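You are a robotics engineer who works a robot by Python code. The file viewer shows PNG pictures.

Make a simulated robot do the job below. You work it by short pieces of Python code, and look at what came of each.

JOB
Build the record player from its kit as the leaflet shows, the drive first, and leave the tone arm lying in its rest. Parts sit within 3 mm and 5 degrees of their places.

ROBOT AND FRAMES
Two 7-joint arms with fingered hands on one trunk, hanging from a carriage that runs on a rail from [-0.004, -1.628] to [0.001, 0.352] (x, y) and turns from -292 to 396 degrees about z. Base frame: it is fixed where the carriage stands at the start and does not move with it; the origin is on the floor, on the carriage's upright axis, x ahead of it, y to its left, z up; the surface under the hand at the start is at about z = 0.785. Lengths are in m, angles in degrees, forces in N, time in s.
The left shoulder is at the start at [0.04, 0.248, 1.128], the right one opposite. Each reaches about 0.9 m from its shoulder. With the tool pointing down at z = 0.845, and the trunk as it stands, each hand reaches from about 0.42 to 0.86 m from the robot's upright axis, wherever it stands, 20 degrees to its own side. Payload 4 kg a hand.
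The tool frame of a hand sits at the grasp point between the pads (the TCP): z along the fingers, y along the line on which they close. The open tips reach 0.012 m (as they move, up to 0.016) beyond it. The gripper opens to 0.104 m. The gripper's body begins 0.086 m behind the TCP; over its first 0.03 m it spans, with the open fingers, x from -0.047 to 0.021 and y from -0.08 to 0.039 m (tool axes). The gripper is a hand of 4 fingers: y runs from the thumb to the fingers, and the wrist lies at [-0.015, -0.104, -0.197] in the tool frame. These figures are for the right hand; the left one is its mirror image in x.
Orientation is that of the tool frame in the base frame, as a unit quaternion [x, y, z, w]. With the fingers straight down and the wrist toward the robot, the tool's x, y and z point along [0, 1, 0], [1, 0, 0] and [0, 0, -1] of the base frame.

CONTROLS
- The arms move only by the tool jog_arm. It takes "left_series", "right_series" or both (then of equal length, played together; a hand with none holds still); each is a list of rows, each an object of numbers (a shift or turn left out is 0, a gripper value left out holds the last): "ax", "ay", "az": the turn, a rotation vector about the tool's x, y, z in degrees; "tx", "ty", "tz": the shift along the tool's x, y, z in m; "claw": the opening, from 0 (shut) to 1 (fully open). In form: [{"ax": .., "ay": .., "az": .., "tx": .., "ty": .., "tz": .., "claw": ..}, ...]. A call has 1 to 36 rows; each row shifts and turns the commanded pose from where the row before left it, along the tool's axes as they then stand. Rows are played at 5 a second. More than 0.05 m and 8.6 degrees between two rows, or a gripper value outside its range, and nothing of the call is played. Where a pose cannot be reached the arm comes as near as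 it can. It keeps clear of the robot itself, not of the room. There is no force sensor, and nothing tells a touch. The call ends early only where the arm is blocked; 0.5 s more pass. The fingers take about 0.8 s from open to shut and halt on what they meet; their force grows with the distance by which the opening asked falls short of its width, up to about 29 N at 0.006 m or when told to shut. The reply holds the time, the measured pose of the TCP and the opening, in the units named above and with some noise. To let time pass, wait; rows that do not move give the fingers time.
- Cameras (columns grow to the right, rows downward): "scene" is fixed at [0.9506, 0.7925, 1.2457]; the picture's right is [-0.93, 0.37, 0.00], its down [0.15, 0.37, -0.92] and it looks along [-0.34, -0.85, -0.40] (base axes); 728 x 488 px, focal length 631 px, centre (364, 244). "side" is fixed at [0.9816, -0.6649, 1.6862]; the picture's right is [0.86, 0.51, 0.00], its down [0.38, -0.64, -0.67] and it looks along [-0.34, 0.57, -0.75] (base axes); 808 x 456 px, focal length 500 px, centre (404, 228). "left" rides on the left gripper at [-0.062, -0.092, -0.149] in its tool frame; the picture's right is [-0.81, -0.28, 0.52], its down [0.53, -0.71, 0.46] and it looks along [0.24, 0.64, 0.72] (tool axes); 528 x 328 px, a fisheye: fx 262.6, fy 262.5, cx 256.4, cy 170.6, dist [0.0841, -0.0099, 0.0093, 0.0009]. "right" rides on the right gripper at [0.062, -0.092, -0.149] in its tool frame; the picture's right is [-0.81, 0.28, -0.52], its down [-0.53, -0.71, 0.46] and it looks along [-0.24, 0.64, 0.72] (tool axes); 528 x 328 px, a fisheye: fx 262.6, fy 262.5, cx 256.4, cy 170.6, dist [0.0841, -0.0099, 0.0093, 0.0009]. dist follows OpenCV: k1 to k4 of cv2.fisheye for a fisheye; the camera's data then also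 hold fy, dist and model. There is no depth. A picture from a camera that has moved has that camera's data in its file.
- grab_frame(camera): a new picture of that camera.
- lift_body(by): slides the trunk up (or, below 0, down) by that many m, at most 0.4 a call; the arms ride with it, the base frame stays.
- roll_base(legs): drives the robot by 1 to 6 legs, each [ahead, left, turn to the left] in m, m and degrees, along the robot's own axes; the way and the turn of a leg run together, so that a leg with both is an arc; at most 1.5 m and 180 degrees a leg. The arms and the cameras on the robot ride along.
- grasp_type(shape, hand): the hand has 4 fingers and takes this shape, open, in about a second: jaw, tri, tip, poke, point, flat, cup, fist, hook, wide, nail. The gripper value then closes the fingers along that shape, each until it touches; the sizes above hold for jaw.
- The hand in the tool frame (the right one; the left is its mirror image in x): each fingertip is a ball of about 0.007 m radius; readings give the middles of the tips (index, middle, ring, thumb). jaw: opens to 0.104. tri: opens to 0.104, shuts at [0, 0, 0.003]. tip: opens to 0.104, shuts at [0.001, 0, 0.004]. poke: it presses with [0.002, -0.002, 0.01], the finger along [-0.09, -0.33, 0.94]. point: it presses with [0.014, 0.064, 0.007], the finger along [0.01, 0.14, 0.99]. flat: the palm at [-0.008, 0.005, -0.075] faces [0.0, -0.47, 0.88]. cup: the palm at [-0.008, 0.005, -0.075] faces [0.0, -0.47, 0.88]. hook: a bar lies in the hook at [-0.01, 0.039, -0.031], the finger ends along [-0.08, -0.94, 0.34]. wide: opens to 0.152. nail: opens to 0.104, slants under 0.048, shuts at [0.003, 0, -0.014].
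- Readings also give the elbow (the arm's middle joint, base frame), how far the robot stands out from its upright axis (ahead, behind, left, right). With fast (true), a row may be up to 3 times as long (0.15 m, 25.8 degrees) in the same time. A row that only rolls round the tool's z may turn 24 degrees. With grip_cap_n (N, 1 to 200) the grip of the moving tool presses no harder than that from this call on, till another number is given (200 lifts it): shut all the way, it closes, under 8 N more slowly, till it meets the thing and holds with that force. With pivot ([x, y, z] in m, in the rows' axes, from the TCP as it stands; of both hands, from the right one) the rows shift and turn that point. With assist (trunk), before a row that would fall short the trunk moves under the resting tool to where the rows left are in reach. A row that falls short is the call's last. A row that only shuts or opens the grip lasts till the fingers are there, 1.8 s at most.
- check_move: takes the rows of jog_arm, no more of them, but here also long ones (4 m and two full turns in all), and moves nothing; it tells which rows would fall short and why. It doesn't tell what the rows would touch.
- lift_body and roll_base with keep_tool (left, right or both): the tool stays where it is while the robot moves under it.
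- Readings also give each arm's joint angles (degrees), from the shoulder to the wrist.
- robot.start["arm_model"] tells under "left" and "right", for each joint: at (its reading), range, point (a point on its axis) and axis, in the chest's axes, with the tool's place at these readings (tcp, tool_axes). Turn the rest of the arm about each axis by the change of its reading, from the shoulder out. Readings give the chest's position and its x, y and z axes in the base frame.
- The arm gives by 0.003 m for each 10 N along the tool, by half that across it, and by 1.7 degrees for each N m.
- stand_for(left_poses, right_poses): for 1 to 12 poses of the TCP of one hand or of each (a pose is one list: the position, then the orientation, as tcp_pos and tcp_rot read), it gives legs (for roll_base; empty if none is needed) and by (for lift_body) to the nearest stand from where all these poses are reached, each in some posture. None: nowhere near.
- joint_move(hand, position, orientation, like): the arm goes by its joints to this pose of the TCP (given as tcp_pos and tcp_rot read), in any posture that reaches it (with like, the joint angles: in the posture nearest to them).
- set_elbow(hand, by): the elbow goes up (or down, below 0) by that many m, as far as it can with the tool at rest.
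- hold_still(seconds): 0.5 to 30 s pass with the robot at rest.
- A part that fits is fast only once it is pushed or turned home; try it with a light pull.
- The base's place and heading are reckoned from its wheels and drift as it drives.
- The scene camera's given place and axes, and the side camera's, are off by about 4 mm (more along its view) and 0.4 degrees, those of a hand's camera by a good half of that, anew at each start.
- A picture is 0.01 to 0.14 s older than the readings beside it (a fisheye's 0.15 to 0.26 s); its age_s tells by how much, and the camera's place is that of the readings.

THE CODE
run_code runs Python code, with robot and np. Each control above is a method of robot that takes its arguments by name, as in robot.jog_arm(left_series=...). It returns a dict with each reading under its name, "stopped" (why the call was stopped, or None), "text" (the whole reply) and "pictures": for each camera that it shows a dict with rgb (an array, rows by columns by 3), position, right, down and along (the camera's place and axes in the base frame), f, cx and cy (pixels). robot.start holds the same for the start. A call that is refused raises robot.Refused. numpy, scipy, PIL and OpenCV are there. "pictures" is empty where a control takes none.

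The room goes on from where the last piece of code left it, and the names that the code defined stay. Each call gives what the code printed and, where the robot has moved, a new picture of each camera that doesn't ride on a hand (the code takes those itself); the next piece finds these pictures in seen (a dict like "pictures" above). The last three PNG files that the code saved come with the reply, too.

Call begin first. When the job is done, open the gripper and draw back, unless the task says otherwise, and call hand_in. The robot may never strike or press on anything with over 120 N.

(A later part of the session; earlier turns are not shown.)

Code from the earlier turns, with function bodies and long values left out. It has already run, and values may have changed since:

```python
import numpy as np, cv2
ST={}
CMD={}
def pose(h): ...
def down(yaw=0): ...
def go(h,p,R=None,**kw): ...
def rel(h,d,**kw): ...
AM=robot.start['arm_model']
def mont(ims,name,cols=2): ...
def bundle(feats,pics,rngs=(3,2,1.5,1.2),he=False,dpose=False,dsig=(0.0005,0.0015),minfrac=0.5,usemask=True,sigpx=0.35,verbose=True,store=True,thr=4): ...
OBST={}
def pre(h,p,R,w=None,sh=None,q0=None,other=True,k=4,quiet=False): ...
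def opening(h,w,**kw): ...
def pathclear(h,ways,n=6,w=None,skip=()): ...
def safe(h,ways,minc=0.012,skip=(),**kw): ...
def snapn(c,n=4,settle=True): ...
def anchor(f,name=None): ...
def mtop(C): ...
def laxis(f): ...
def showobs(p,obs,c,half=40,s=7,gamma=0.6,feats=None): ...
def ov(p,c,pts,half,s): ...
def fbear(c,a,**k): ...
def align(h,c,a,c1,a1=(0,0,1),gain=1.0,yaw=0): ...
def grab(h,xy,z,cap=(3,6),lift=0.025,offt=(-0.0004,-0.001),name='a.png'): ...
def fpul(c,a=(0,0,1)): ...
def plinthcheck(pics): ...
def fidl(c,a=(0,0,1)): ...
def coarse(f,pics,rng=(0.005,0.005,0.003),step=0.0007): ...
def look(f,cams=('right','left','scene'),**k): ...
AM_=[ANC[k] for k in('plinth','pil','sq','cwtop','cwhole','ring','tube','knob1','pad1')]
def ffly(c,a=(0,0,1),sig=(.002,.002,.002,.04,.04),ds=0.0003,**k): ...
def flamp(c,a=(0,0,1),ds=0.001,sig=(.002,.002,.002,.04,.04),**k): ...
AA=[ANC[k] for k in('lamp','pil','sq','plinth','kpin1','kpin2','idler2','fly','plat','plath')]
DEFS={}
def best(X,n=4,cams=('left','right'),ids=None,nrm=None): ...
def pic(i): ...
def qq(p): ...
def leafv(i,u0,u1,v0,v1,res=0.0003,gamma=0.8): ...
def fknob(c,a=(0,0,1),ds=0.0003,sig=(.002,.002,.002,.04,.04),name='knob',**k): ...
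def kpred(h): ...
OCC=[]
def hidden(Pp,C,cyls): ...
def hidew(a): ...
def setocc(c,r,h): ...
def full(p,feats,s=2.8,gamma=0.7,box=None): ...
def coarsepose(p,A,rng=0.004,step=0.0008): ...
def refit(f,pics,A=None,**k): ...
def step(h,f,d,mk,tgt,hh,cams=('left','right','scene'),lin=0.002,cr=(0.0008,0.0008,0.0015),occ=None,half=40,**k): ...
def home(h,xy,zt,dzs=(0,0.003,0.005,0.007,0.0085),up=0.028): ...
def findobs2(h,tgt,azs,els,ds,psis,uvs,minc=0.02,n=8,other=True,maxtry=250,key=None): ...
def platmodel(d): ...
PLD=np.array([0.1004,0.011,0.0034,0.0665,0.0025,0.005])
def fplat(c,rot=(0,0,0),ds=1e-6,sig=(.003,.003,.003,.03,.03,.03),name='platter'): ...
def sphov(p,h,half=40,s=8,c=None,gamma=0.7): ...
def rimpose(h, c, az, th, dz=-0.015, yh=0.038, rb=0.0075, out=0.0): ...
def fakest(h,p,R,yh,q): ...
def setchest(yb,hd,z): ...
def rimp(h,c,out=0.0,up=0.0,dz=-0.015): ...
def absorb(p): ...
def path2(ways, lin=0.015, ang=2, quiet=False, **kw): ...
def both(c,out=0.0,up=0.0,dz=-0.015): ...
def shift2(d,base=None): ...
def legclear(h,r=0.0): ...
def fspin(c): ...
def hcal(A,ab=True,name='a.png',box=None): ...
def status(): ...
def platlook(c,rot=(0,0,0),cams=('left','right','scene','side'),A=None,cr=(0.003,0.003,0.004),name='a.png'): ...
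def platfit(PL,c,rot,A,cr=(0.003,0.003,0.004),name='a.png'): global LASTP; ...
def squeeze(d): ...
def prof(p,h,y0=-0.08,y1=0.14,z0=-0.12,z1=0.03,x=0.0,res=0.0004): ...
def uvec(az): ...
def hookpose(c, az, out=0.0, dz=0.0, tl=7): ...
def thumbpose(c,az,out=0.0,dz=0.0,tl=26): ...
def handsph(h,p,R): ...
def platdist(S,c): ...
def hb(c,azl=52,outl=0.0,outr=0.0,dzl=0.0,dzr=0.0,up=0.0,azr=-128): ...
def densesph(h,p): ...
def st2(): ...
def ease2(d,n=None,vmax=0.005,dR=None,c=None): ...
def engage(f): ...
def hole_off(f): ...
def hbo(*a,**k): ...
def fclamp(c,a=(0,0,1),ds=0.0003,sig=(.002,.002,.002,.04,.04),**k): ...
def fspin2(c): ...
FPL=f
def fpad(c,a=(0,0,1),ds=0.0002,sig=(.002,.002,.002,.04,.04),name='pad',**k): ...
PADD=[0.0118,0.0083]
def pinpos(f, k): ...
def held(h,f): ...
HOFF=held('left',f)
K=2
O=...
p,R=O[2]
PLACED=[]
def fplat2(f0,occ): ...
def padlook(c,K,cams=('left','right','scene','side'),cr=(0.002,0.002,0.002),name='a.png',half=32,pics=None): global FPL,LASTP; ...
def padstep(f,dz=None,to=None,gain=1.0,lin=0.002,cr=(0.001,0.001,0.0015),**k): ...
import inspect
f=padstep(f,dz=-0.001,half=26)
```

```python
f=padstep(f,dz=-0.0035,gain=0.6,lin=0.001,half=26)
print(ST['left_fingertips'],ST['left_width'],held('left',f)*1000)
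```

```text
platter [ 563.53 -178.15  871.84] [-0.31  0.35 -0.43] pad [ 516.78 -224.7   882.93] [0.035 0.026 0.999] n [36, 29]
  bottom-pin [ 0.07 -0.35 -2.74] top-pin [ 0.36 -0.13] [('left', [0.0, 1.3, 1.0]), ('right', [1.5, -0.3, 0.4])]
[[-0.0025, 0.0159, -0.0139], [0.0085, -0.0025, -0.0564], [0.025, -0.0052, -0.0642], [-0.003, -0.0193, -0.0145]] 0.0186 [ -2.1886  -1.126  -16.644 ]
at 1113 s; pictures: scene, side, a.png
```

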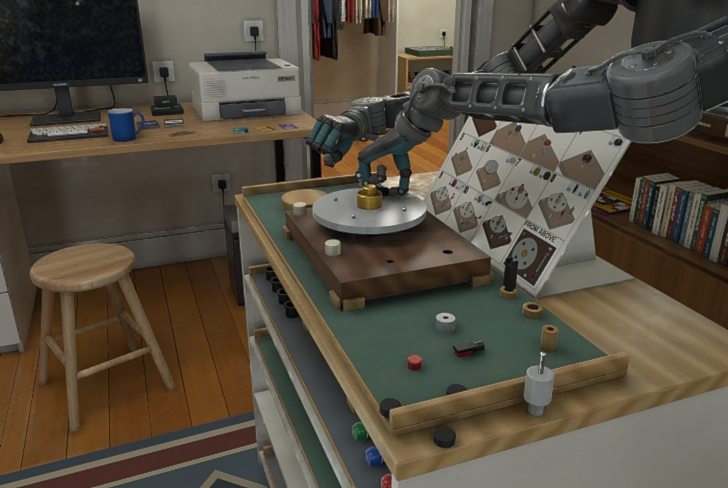

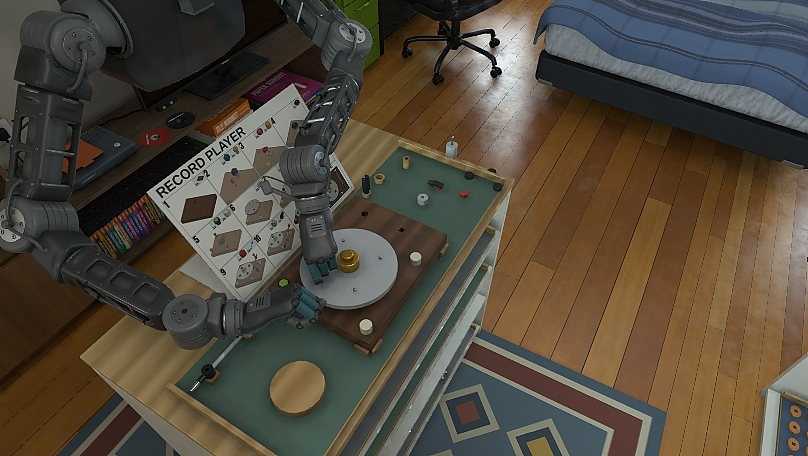

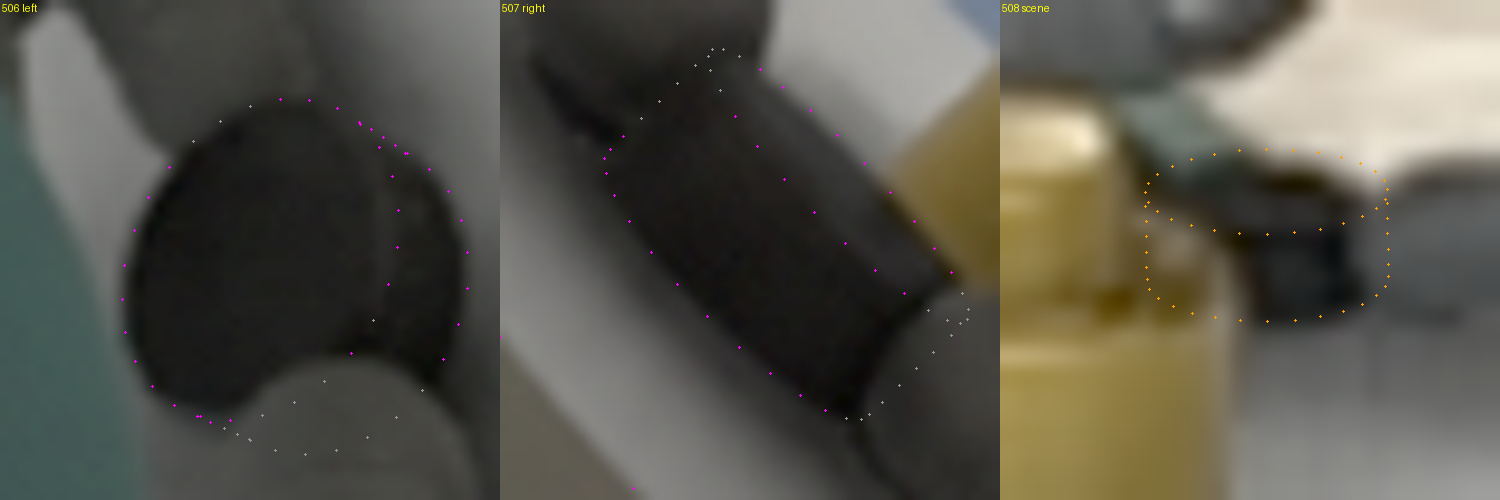

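```python
f=padstep(f,dz=-0.0026,gain=0,lin=0.001,half=26)
print(ST['left_fingertips'],ST['left_width'],held('left',f)*1000,(pose('left')[0]-CMD['left'][0])*1000)
```

```text
platter [ 562.57 -178.68  871.87] [ 0.33 -0.48  0.14] pad [ 515.45 -225.44  881.07] [ 0.007 -0.006  1.   ] n [36, 33]
  bottom-pin [-0.45  0.23 -3.44] top-pin [-0.4   0.18] [('left', [-0.5, 0.6, 0.9]), ('right', [1.2, -0.6, 0.5])]
[[-0.0025, 0.0159, -0.0139], [0.0085, -0.0025, -0.0564], [0.025, -0.0052, -0.0642], [-0.0033, -0.0193, -0.0146]] 0.0188 [ -3.651   -1.5435 -17.3832] [0.0781 0.1486 1.2147]
at 1114 s; pictures: scene, side, a.png
```

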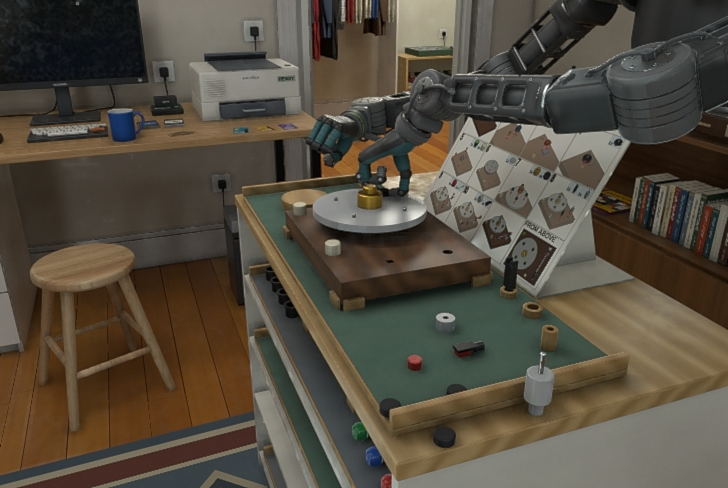

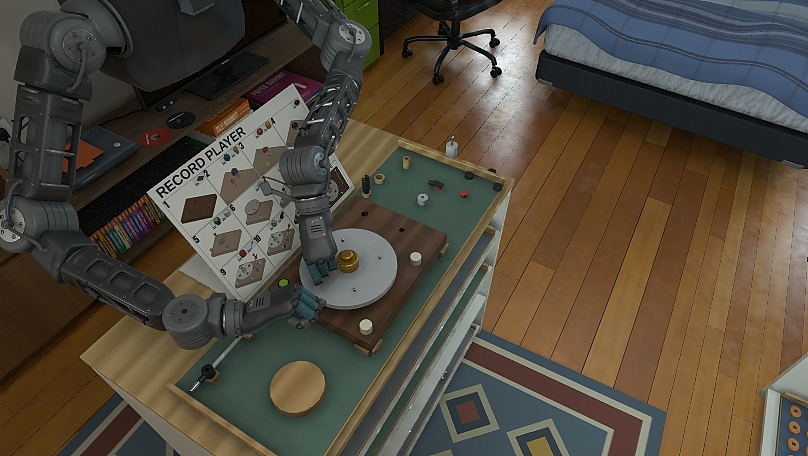

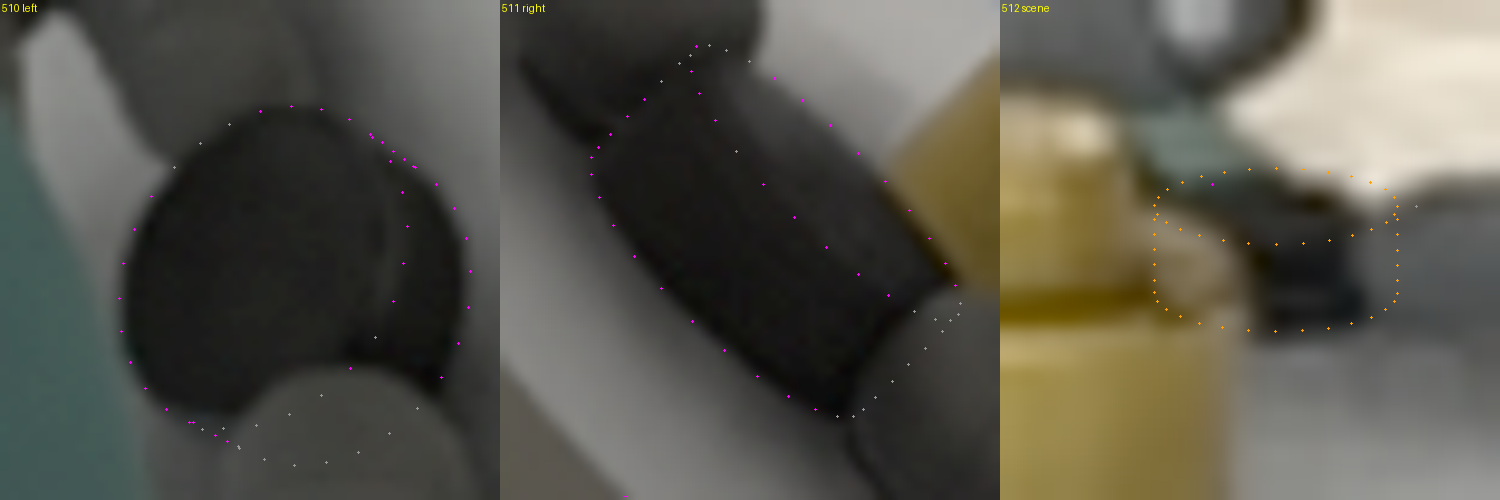

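```python
rel('left',[0,0,0.0012],lin=0.001,quiet=True)
opening('left',0.024); opening('left',0.034)
rel('left',[0,0,0.02],lin=0.004)
f=padlook(np.array([0.5165,-0.2247,0.8815]),K,half=30)
```

```text
left width 0.0237 tips [[-0.0028, 0.019, -0.0142], [0.0085, -0.0025, -0.0564], [0.025, -0.0052, -0.0642], [-0.0025, -0.021, -0.0151]] None
left width 0.0343 tips [[-0.0018, 0.024, -0.014], [0.0089, -0.0031, -0.0473], [0.025, -0.0071, -0.056], [-0.0017, -0.0255, -0.0147]] None
left p [ 0.5196 -0.223   0.8869] err mm [0.5 0.9 2. ] rot [ 0.2  0.2 -0.1] w 0.0343 elb [0.3327, 0.1912, 1.1232] J [66.8, -5.0, -87.9, 68.8, 45.8, -54.2, 36.8] chz 1.2478
platter [ 563.8  -178.03  871.78] [-0.26  0.63 -0.17] pad [ 517.   -224.71  881.79] [ 0.003 -0.027  1.   ] n [34, 51]
  bottom-pin [ 0.05  0.18 -4.01] top-pin [ 0.08 -0.05] [('left', [-0.1, 1.8, 0.5]), ('right', [0.7, -0.4, 0.6])]
at 1119 s; pictures: scene, side, a.png
```

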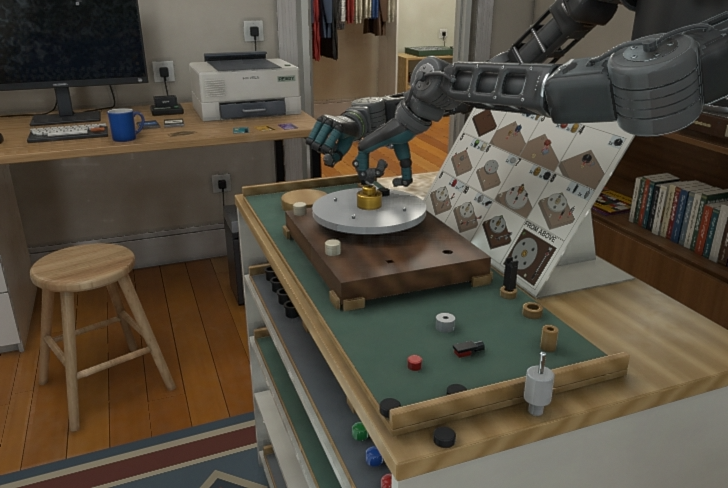

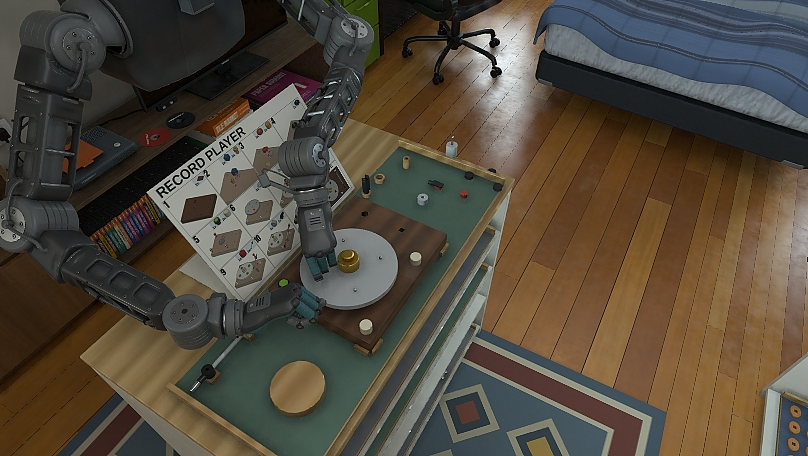

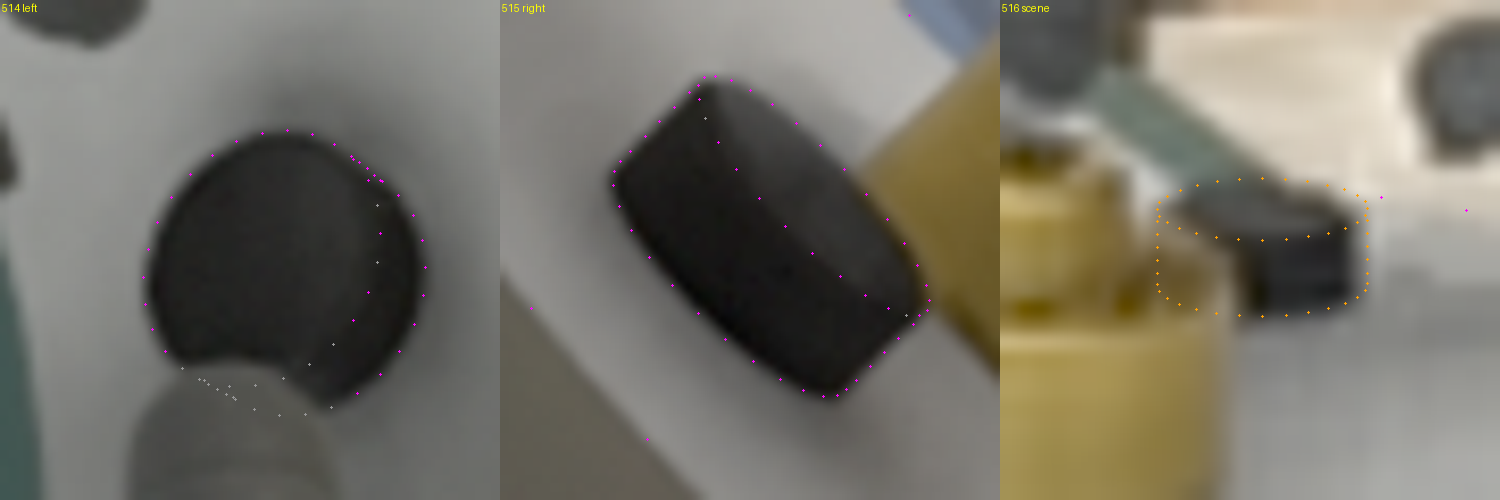

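```python
PLACED.append(f.x[:2].copy()); print(OBST.keys() if isinstance(OBST,dict) else OBST)
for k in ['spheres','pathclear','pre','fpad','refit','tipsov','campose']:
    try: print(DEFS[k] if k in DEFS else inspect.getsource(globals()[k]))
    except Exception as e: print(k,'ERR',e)
print(OBST)
```

```text
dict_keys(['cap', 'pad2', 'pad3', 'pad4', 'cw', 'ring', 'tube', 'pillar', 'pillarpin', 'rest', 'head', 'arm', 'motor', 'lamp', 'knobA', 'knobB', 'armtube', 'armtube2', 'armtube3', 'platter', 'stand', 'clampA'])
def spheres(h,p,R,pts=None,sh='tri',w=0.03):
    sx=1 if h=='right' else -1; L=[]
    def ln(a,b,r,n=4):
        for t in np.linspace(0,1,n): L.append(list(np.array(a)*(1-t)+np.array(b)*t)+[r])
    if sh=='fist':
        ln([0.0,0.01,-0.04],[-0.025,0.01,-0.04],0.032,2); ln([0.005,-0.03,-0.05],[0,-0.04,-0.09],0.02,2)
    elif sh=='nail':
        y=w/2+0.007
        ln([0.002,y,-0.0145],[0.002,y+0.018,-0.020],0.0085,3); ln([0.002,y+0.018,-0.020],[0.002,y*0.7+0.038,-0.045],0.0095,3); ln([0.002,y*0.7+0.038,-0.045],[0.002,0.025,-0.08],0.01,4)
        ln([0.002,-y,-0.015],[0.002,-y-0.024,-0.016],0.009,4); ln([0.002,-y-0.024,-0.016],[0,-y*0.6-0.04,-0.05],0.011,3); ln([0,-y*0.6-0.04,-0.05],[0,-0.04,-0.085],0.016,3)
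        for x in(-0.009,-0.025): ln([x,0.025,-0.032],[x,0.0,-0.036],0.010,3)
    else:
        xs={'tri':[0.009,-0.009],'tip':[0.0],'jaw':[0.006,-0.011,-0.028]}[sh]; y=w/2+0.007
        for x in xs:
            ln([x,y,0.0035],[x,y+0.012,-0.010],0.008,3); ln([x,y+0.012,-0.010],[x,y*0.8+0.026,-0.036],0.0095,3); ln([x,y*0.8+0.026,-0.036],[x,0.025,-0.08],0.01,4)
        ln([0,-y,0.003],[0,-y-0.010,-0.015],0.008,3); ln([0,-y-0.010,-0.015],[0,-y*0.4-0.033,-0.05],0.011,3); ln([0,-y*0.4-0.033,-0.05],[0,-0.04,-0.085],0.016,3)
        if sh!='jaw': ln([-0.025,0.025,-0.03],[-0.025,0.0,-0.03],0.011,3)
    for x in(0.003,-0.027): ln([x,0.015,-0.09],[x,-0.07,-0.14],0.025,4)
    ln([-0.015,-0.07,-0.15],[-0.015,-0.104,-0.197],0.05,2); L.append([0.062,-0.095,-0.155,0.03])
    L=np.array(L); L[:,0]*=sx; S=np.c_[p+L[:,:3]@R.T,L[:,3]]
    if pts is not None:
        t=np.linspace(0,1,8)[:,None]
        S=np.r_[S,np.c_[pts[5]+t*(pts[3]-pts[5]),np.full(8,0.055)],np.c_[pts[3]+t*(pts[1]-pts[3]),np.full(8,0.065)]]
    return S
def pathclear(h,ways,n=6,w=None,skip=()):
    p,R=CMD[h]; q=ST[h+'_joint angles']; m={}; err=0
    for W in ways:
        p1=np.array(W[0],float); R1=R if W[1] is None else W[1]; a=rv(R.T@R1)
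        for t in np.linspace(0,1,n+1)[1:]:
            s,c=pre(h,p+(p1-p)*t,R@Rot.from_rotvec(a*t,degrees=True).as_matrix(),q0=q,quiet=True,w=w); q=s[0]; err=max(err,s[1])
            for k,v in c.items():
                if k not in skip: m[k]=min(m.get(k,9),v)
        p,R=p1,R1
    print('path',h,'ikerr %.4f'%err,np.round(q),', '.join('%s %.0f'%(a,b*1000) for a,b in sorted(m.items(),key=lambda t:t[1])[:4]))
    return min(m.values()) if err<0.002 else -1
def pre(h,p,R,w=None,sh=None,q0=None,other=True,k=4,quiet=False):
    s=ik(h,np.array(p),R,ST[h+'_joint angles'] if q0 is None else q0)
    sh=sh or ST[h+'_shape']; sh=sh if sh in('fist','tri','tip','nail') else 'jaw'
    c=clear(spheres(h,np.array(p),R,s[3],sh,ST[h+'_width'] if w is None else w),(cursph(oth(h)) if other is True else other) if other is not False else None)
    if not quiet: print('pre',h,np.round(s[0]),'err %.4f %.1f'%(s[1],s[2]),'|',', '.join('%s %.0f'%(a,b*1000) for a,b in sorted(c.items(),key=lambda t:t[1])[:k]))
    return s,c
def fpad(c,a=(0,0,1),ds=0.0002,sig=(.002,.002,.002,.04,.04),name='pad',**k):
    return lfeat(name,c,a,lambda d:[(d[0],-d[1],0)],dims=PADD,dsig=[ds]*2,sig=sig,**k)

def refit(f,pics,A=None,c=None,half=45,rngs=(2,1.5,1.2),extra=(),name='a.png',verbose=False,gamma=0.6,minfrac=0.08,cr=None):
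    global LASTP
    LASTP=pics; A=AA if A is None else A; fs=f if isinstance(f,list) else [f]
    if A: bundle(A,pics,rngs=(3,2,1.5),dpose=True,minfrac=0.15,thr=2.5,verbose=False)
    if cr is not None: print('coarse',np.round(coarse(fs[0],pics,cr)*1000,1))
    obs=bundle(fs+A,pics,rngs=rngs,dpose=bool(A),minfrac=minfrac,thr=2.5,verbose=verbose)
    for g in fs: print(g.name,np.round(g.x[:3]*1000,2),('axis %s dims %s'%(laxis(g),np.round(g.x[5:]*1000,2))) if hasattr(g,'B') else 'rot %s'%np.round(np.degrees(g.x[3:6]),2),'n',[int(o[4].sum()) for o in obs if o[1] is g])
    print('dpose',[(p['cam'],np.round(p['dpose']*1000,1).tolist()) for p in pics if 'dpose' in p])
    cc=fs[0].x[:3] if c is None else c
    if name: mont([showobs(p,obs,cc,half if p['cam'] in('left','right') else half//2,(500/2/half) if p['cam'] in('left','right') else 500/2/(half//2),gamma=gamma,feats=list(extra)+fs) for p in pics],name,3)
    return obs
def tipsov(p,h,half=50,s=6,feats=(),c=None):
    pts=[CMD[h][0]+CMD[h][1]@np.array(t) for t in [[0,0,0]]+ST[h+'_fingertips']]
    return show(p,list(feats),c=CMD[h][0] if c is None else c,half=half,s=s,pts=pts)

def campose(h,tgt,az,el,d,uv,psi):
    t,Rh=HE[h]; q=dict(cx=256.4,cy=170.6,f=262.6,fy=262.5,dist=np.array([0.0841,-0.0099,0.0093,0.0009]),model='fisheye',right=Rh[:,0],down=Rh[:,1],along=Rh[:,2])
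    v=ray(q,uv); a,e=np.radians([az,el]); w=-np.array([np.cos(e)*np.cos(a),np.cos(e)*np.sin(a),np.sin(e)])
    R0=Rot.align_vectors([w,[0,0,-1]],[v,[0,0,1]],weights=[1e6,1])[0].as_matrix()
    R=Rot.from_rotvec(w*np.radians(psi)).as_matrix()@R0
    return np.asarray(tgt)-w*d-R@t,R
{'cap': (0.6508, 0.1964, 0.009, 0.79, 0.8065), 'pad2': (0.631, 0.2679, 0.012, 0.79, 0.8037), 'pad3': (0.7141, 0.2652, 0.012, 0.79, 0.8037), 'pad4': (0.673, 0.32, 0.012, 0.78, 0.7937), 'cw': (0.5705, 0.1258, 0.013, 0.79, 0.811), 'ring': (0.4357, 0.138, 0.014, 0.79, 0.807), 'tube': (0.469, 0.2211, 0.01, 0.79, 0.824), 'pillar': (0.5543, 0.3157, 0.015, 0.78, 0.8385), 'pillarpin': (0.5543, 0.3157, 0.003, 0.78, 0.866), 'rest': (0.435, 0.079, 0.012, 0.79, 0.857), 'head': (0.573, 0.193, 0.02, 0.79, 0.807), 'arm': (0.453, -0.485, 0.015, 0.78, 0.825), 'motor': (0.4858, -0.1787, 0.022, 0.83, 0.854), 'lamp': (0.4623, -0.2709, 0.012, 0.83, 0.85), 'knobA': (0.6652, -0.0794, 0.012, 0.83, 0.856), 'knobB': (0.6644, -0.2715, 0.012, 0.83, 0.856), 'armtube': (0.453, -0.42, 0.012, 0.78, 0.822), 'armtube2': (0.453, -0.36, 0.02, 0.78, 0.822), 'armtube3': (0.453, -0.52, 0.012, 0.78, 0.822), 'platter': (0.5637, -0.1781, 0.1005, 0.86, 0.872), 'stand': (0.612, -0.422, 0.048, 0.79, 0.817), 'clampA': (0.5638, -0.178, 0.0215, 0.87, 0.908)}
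at 1119 s; pictures: none, as the robot has not moved
```

```python
OBST['padK2']=(PLACED[0][0],PLACED[0][1],0.012,0.87,0.882)
p=CMD['left'][0]
safe('left',[([p[0],p[1],0.935],None),([0.60,0.05,0.935],down(-10)),([0.673,0.320,0.90],down(0)),([0.673,0.320,0.835],down(0))],minc=0.0,skip=('padK2','platter','clampA'),lin=0.03,ang=5)
OCC[:]=[]
pl=snapn('left',3); ps=snapn('scene',3); pd=snapn('side',3)
f4=fpad([0.673,0.320,0.7855+0.0083]); f2=fpad([0.631,0.2679,0.8038]); f3=fpad([0.7141,0.2652,0.8038])
full(pl,[f4,f2,f3],2.5)
```

```text
path left ikerr 0.0000 [ 61.  46. -79.  74.  50. -43.  40.] rail 33, other 36, motor 44, pillar 46
left p [0.6743 0.3193 0.8333] err mm [ 1.3 -0.7 -1.7] rot [-0.3  0.3 -0.4] w 0.0343 elb [0.2552, 0.4638, 1.1331] J [61.0, 46.1, -79.0, 72.5, 51.3, -42.8, 38.6] chz 1.249
at 1125 s; pictures: scene, side
```

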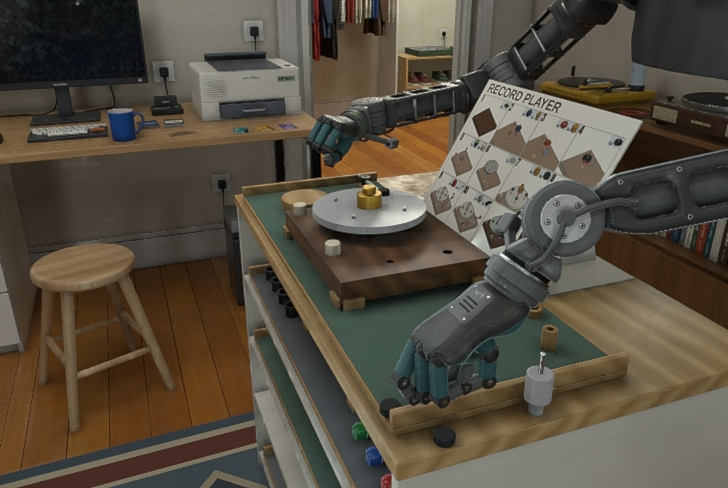

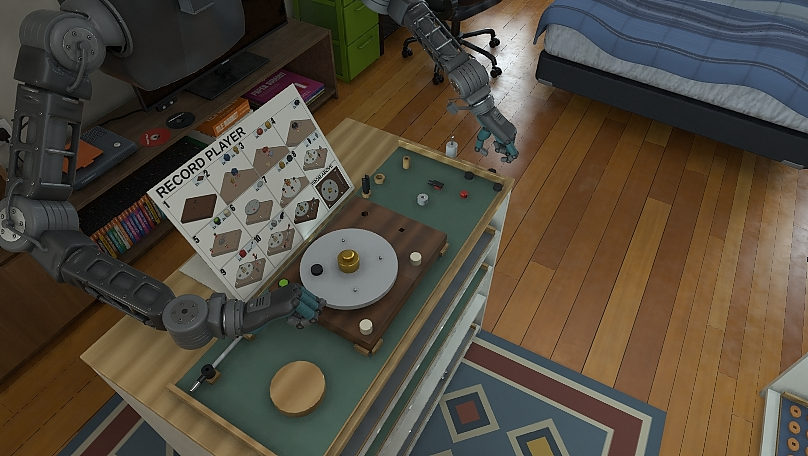

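```python
mont([full(pl,[f4,f2,f3],2)],'b.png',1)
f4=fpad([0.673,0.320,0.7855+0.0083],sig=(.004,.004,.0005,.01,.01))
refit(f4,[pl,ps],A=AM_,cr=(0.004,0.004,0.0005),half=40)
```

```text
coarse [ 0.7  0.7 -0. ]
pad [674.05 320.57 793.8 ] axis [0.0015 0.0107 0.9999] dims [11.89  8.46] n [46, 53]
dpose [('left', [0.4, -0.2, 0.1, 0.2, -0.2, -0.0])]
at 1125 s; pictures: b.png, a.png
```

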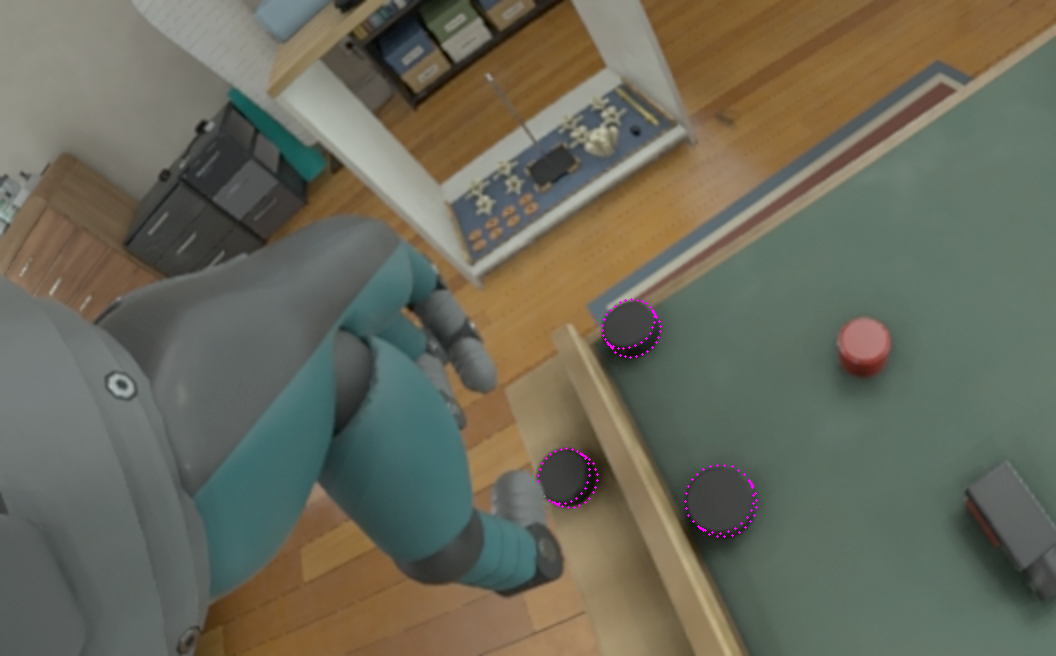

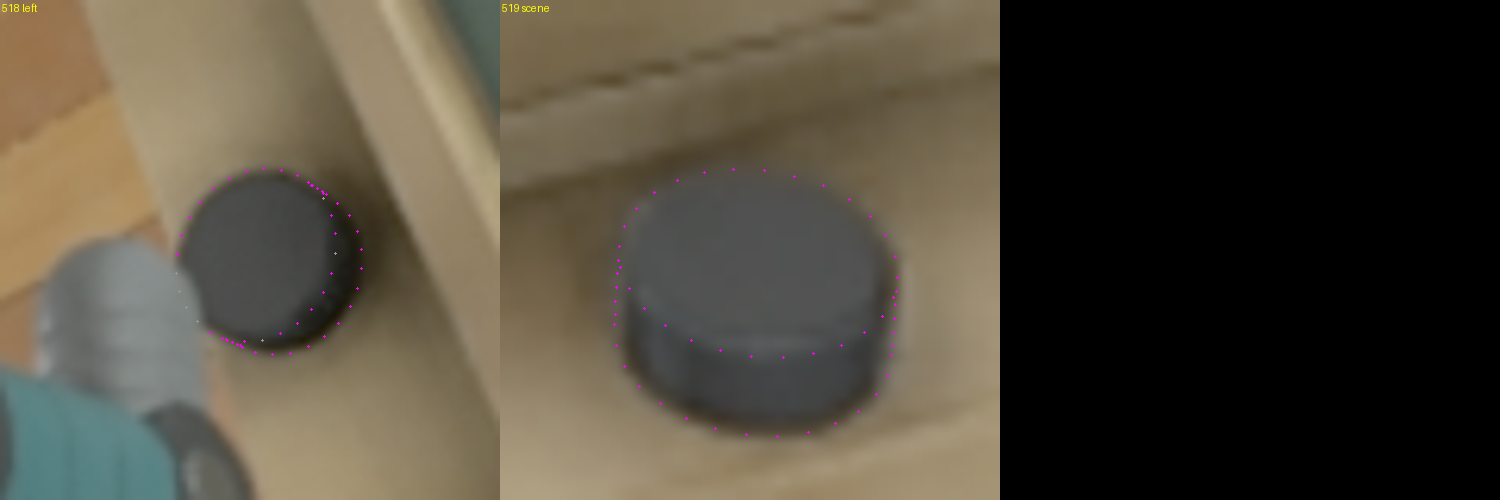

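```python
go('left',[0.6745,0.3215,0.805],lin=0.008)
f4=fpad(f4.x[:3],sig=(.003,.003,.0005,.01,.01))
look(f4,cams=('left','scene'),A=AM_,cr=(0.002,0.002,0.0005),half=40,name='b.png')
```

```text
left p [0.6754 0.3215 0.8052] err mm [0.9 0.  0.2] rot [-0.3  0.3 -0.4] w 0.0343 elb [0.2591, 0.4479, 1.125] J [58.8, 43.7, -79.1, 68.3, 50.4, -39.7, 38.1] chz 1.249
coarse [-0.7  0.7 -0. ]
pad [674.06 320.75 793.78] axis [ 0.0008 -0.0027  1.    ] dims [11.81  8.49] n [34, 45]
dpose [('left', [0.6, -0.4, 0.2, -0.2, -0.0, 0.0])]
at 1127 s; pictures: scene, side, b.png
```

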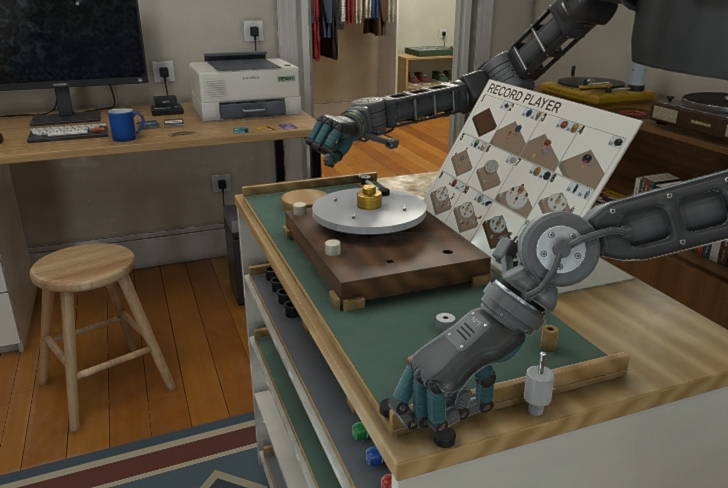

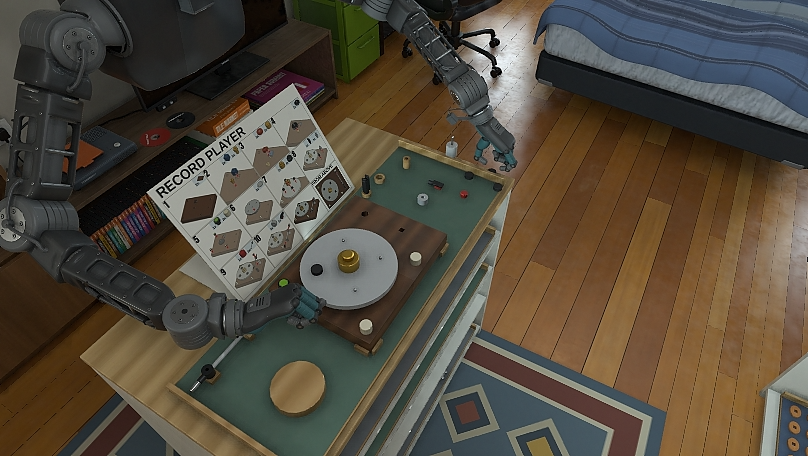

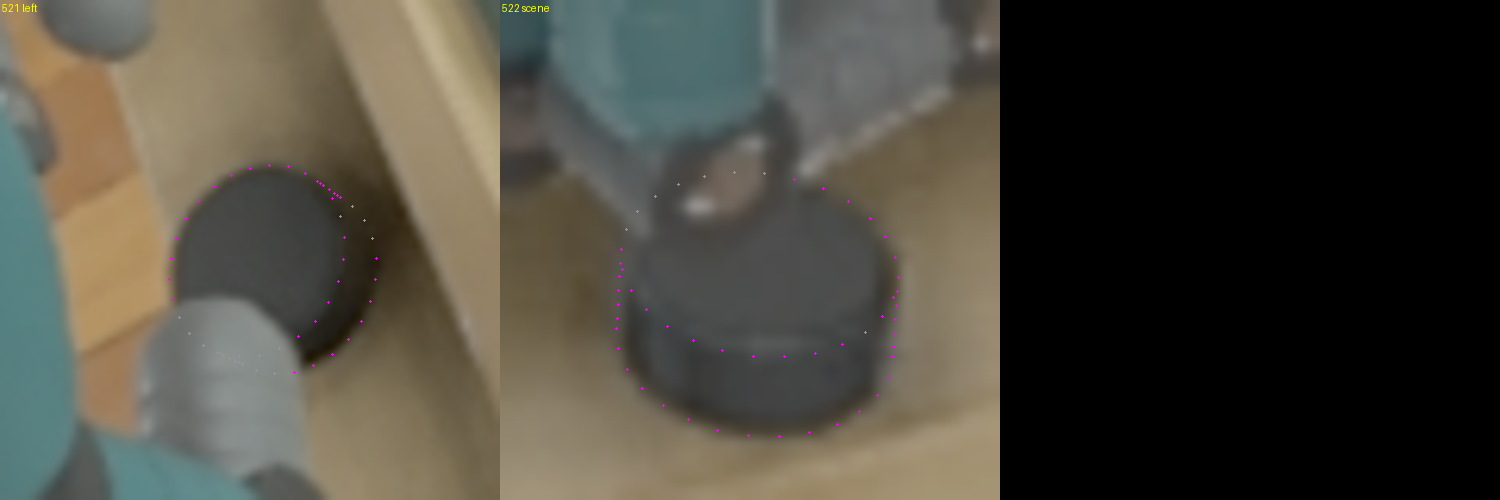

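```python
absorb(LASTP[0]); del OBST['pad4']
print(pathclear('left',[([0.675,0.322,0.777],None)]))
grab('left',f4.x[:2],0.7855-0.0085,cap=(5,),offt=(-0.0016,-0.001))
```

```text
path left ikerr 0.0000 [ 57.  41. -80.  64.  49. -37.  39.] table -3, rail 11, mat 12, pad2 29
-0.003499962914997868
left p [0.6775 0.3225 0.7783] err mm [2.4 0.1 1.3] rot [-0.3  0.2 -0.4] w 0.0344 elb [0.2646, 0.4404, 1.1082] J [56.8, 41.3, -79.1, 63.7, 50.0, -36.5, 37.1] chz 1.2491
left width 0.0211 tips [[-0.0032, 0.016, -0.0139], [0.0092, -0.0037, -0.0492], [0.025, -0.0058, -0.0556], [-0.0021, -0.0186, -0.0149]] None
left p [0.6762 0.3227 0.8015] err mm [ 1.1  0.3 -0.5] rot [-0.2  0.2 -0.4] w 0.0179 elb [0.2604, 0.4519, 1.1222] J [59.5, 43.8, -80.5, 67.8, 51.1, -38.9, 38.2] chz 1.2486
0.0179 [[-0.0031, 0.0161, -0.0135], [0.0095, -0.0036, -0.0568], [0.0252, -0.0053, -0.0645], [-0.0024, -0.0185, -0.0154]]
at 1133 s; pictures: scene, side, a.png
```

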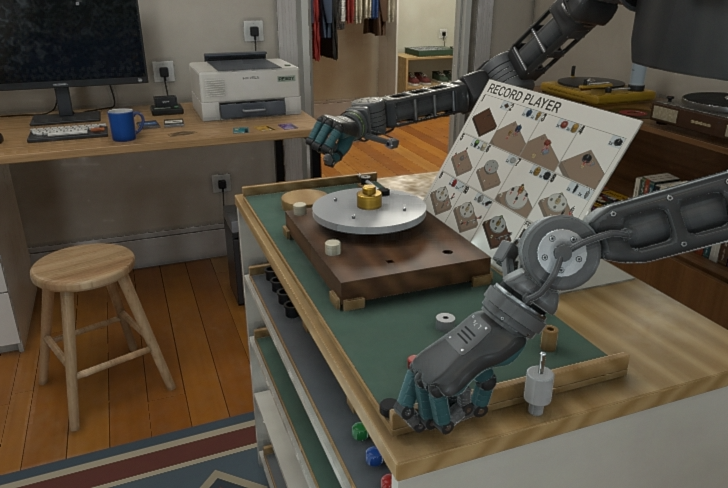

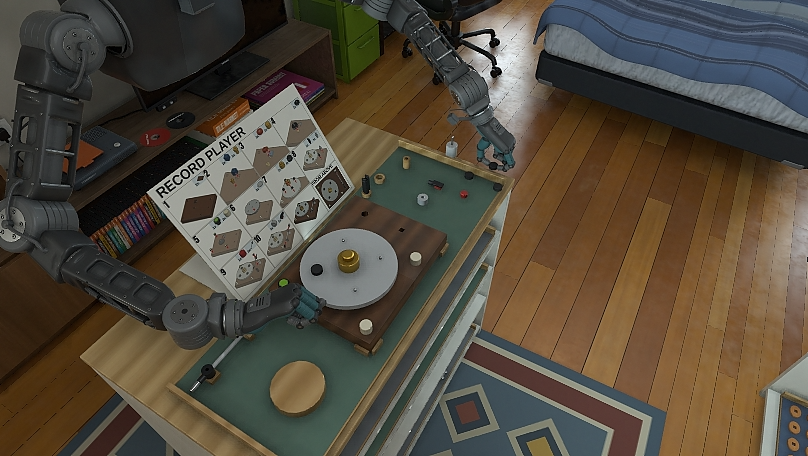

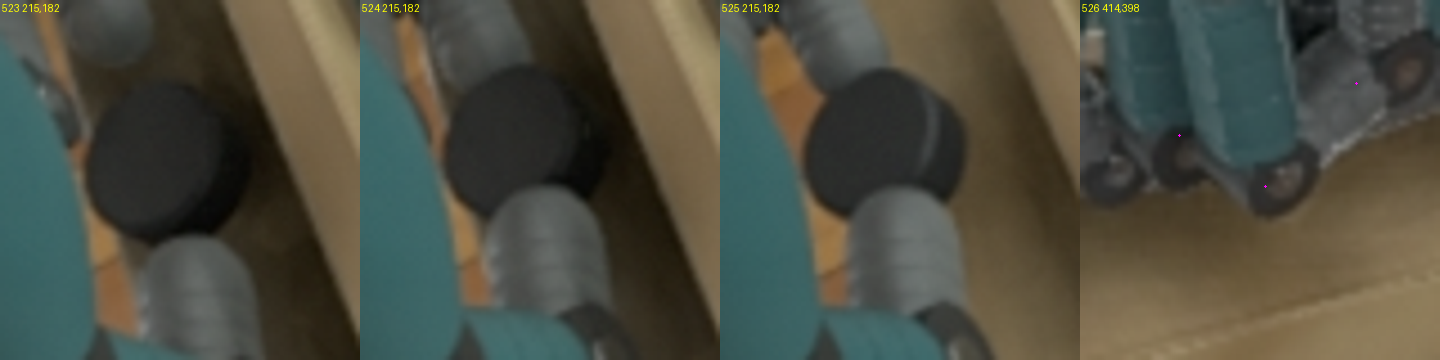

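```python
rel('left',[0,0,0.02],lin=0.006,quiet=True)
c=CMD['left'][0]+CMD['left'][1]@HOFF
f=fpad(c,sig=(.002,.001,.002,.3,.3))
pl=snapn('left',4); pd=snapn('side',4)
refit(f,[pl,pd],A=[],cr=(0.002,0.002,0.002),half=28)
print(held('left',f),ST['left_width'])
```

```text
coarse [ 0.   0.  -1.4]
pad [675.89 319.67 835.98] axis [ 0.0158 -0.0103  0.9998] dims [11.82  8.34] n [35, 30]
dpose [('left', [0.0, 0.0, 0.0, 0.0, 0.0, 0.0])]
[-0.0027  0.0008 -0.014 ] 0.0184
at 1135 s; pictures: scene, side, a.png
```

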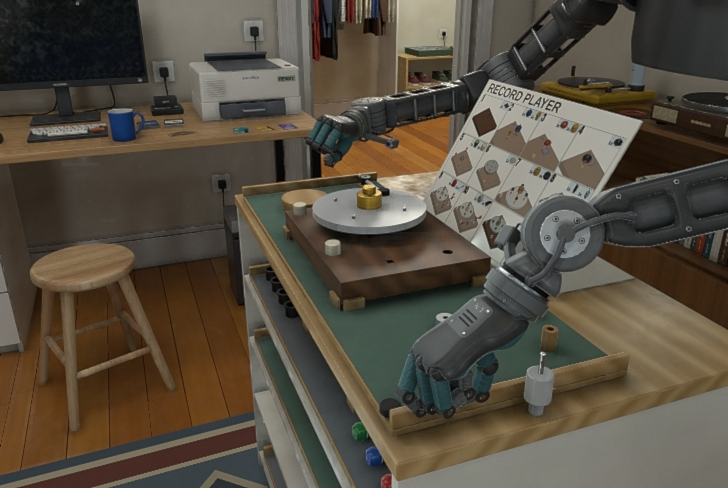

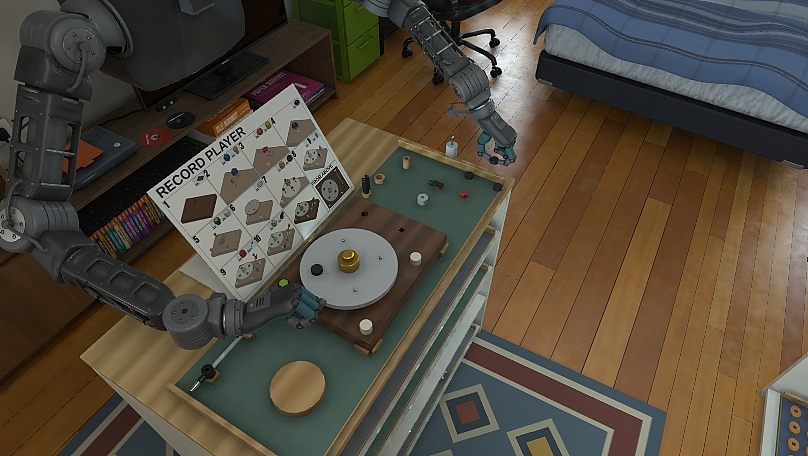

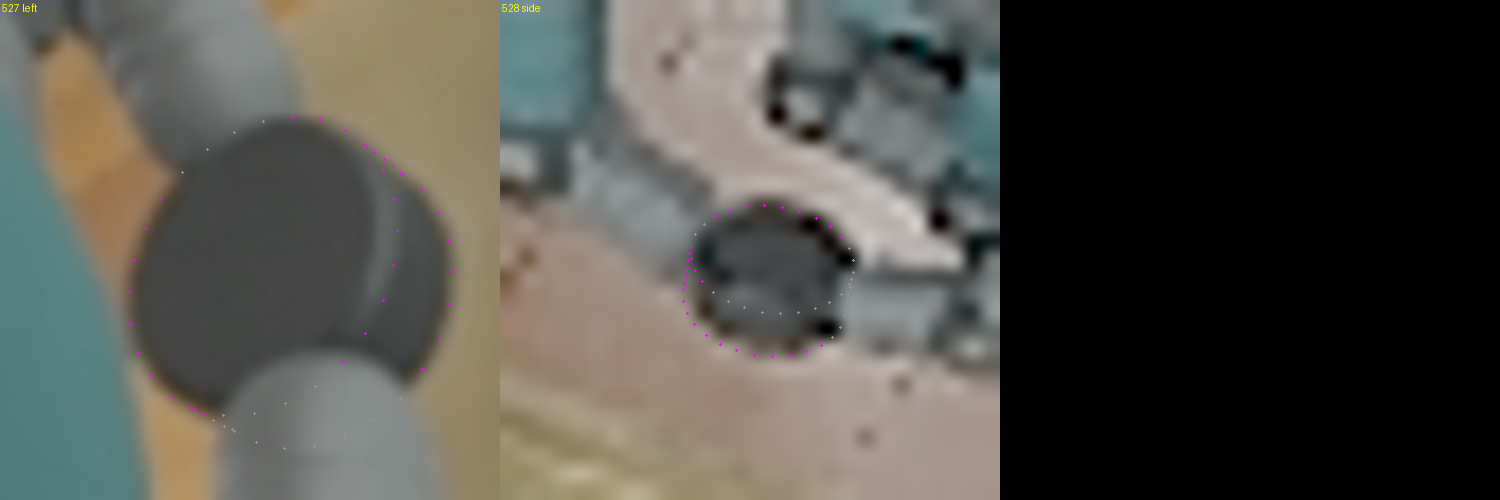

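```python
HOFF=held('left',f); K=3
tp=pinpos(FPL,K); print(tp)
pr,Rr=CMD['right']
safe('right',[(pr+[0.094,0,0],None)],minc=0.012,lin=0.02)
R=down(0); tgt=tp+[0,0,0.0083+0.012]-R@HOFF
safe('left',[([0.675,0.32,0.93],R),([0.63,-0.10,0.93],R),([tgt[0],tgt[1],0.93],R),(tgt,R,0.006)],minc=0.005,lin=0.015,ang=3)
f=padlook(CMD['left'][0]+R@HOFF,K,half=32)
```

```text
[ 0.6105 -0.2249  0.8765]
path right ikerr 0.0000 [  30.   36.  -22.   59.  133.  -41. -111.] leaf 27, platter 60, knobB 66, armtube2 71
right p [ 0.7103 -0.3248  0.9081] err mm [0.8 1.2 0.5] rot [0.1 0.1 0.1] w 0.096 elb [0.1993, -0.4283, 1.0273] J [30.0, 36.1, -21.8, 59.3, 132.3, -41.0, -110.8] chz 1.2485
path left ikerr 0.0098 [ 70. -20. -90.  42.  35. -63.  75.] clampA 14, platter 16, padK2 33, rail 39
Traceback (most recent call last):
  File "code200", line 7, in <module>
    safe('left',[([0.675,0.32,0.93],R),([0.63,-0.10,0.93],R),([tgt[0],tgt[1],0.93],R),(tgt,R,0.006)],minc=0.005,lin=0.015,ang=3)
    ~~~~^^^^^^^^^^^^^^^^^^^^^^^^^^^^^^^^^^^^^^^^^^^^^^^^^^^^^^^^^^^^^^^^^^^^^^^^^^^^^^^^^^^^^^^^^^^^^^^^^^^^^^^^^^^^^^^^^^^^^^^^
RuntimeError: clearance
at 1136 s; pictures: scene, side
```

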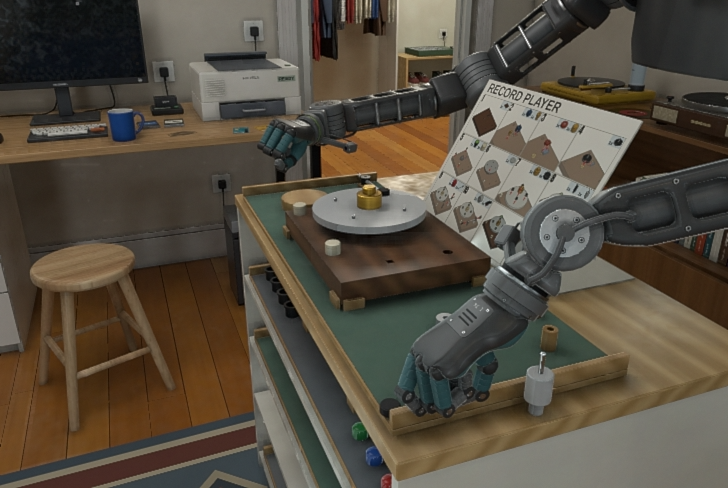

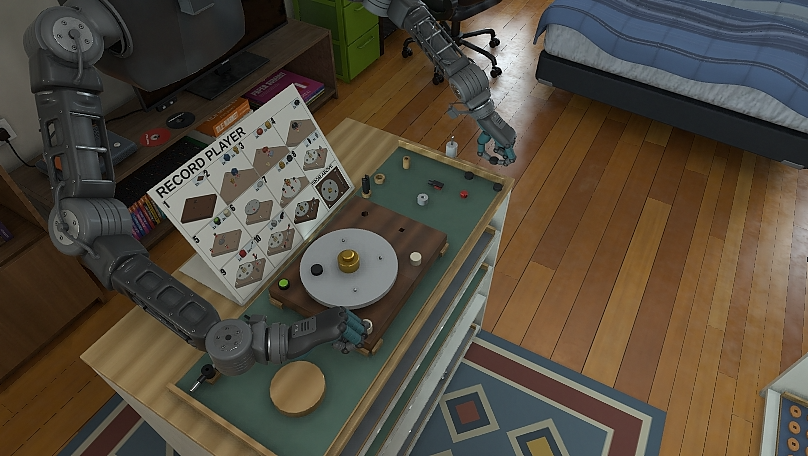

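```python
print(AM['left']['range'])
for yaw in (0,-5,-10,-15,-20,-30,-80,-90,-100,-110):
    R=down(yaw); 
    for dz in (0.0,0.045):
        tgt=tp+[0,0,0.0033+dz]-R@HOFF
        print(yaw,dz,end=' '); pre('left',tgt,R,w=0.034,q0=[66,-5,-88,60,45,-54,40])
```

```text
[[-66.0, 170.0], [-23.0, 147.0], [-147.0, 147.0], [2.0, 144.0], [-164.0, 164.0], [-115.0, 115.0], [-172.0, 172.0]]
0 0.0 pre left [ 68. -20. -90.  41.  33. -61.  75.] err 0.0115 4.2 | platter -1, clampA 9, padK2 22, plinth 32
0 0.045 pre left [ 73. -20. -90.  43.  38. -66.  74.] err 0.0075 2.9 | clampA 20, platter 44, padK2 44, other 71
-5 0.0 pre left [ 68. -20. -90.  40.  35. -59.  70.] err 0.0087 3.1 | platter -1, clampA 4, padK2 22, plinth 32
-5 0.045 pre left [ 73. -20. -90.  42.  40. -63.  69.] err 0.0047 1.8 | clampA 17, platter 44, padK2 45, other 66
-10 0.0 pre left [ 68. -20. -90.  39.  37. -56.  64.] err 0.0061 2.1 | platter -1, clampA -0, padK2 23, plinth 32
-10 0.045 pre left [ 73. -20. -90.  42.  42. -61.  63.] err 0.0021 0.8 | clampA 14, platter 44, padK2 45, other 62
-15 0.0 pre left [ 68. -20. -90.  38.  40. -54.  58.] err 0.0038 1.3 | clampA -4, platter -1, padK2 25, knobB 31
-15 0.045 pre left [ 72. -20. -86.  41.  41. -60.  56.] err 0.0000 0.0 | clampA 11, platter 44, padK2 47, other 57
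-20 0.0 pre left [ 69. -20. -90.  37.  43. -51.  51.] err 0.0018 0.6 | clampA -7, platter -1, padK2 28, knobB 29
-20 0.045 pre left [ 71. -18. -85.  42.  43. -57.  50.] err 0.0000 0.0 | clampA 9, platter 44, padK2 48, other 53
-30 0.0 pre left [ 68. -19. -86.  36.  47. -48.  36.] err 0.0000 0.0 | clampA -11, platter -1, knobB 26, plinth 32
-30 0.045 pre left [ 71. -16. -84.  43.  48. -53.  38.] err 0.0000 0.0 | clampA 8, platter 44, other 46, padK2 53
-80 0.0 pre left [ 71. -20. -89.  22. 105. -44. -51.] err 0.0132 4.6 | platter -1, clampA 5, plinth 32, knobB 36
-80 0.045 pre left [ 75. -20. -89.  23. 106. -49. -48.] err 0.0081 3.0 | clampA 15, other 42, platter 44, knobB 73
-90 0.0 pre left [ 71. -20. -90.  21. 110. -47. -63.] err 0.0195 7.0 | platter -1, clampA 14, plinth 32, knobB 37
-90 0.045 pre left [ 76. -20. -89.  22. 111. -52. -60.] err 0.0145 5.5 | clampA 21, platter 44, other 45, knobB 75
-100 0.0 pre left [ 71. -20. -90.  20. 114. -51. -74.] err 0.0262 9.7 | platter -1, clampA 23, plinth 32, knobB 38
-100 0.045 pre left [ 76. -20. -90.  21. 115. -55. -71.] err 0.0211 8.2 | clampA 28, platter 44, other 51, knobB 77
-110 0.0 pre left [ 72. -20. -90.  20. 115. -54. -83.] err 0.0330 12.5 | platter -1, clampA 30, plinth 32, knobB 40
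-110 0.045 pre left [ 76. -20. -90.  21. 117. -58. -80.] err 0.0279 11.0 | clampA 34, platter 44, other 52, plinth 77
at 1136 s; pictures: none, as the robot has not moved
```

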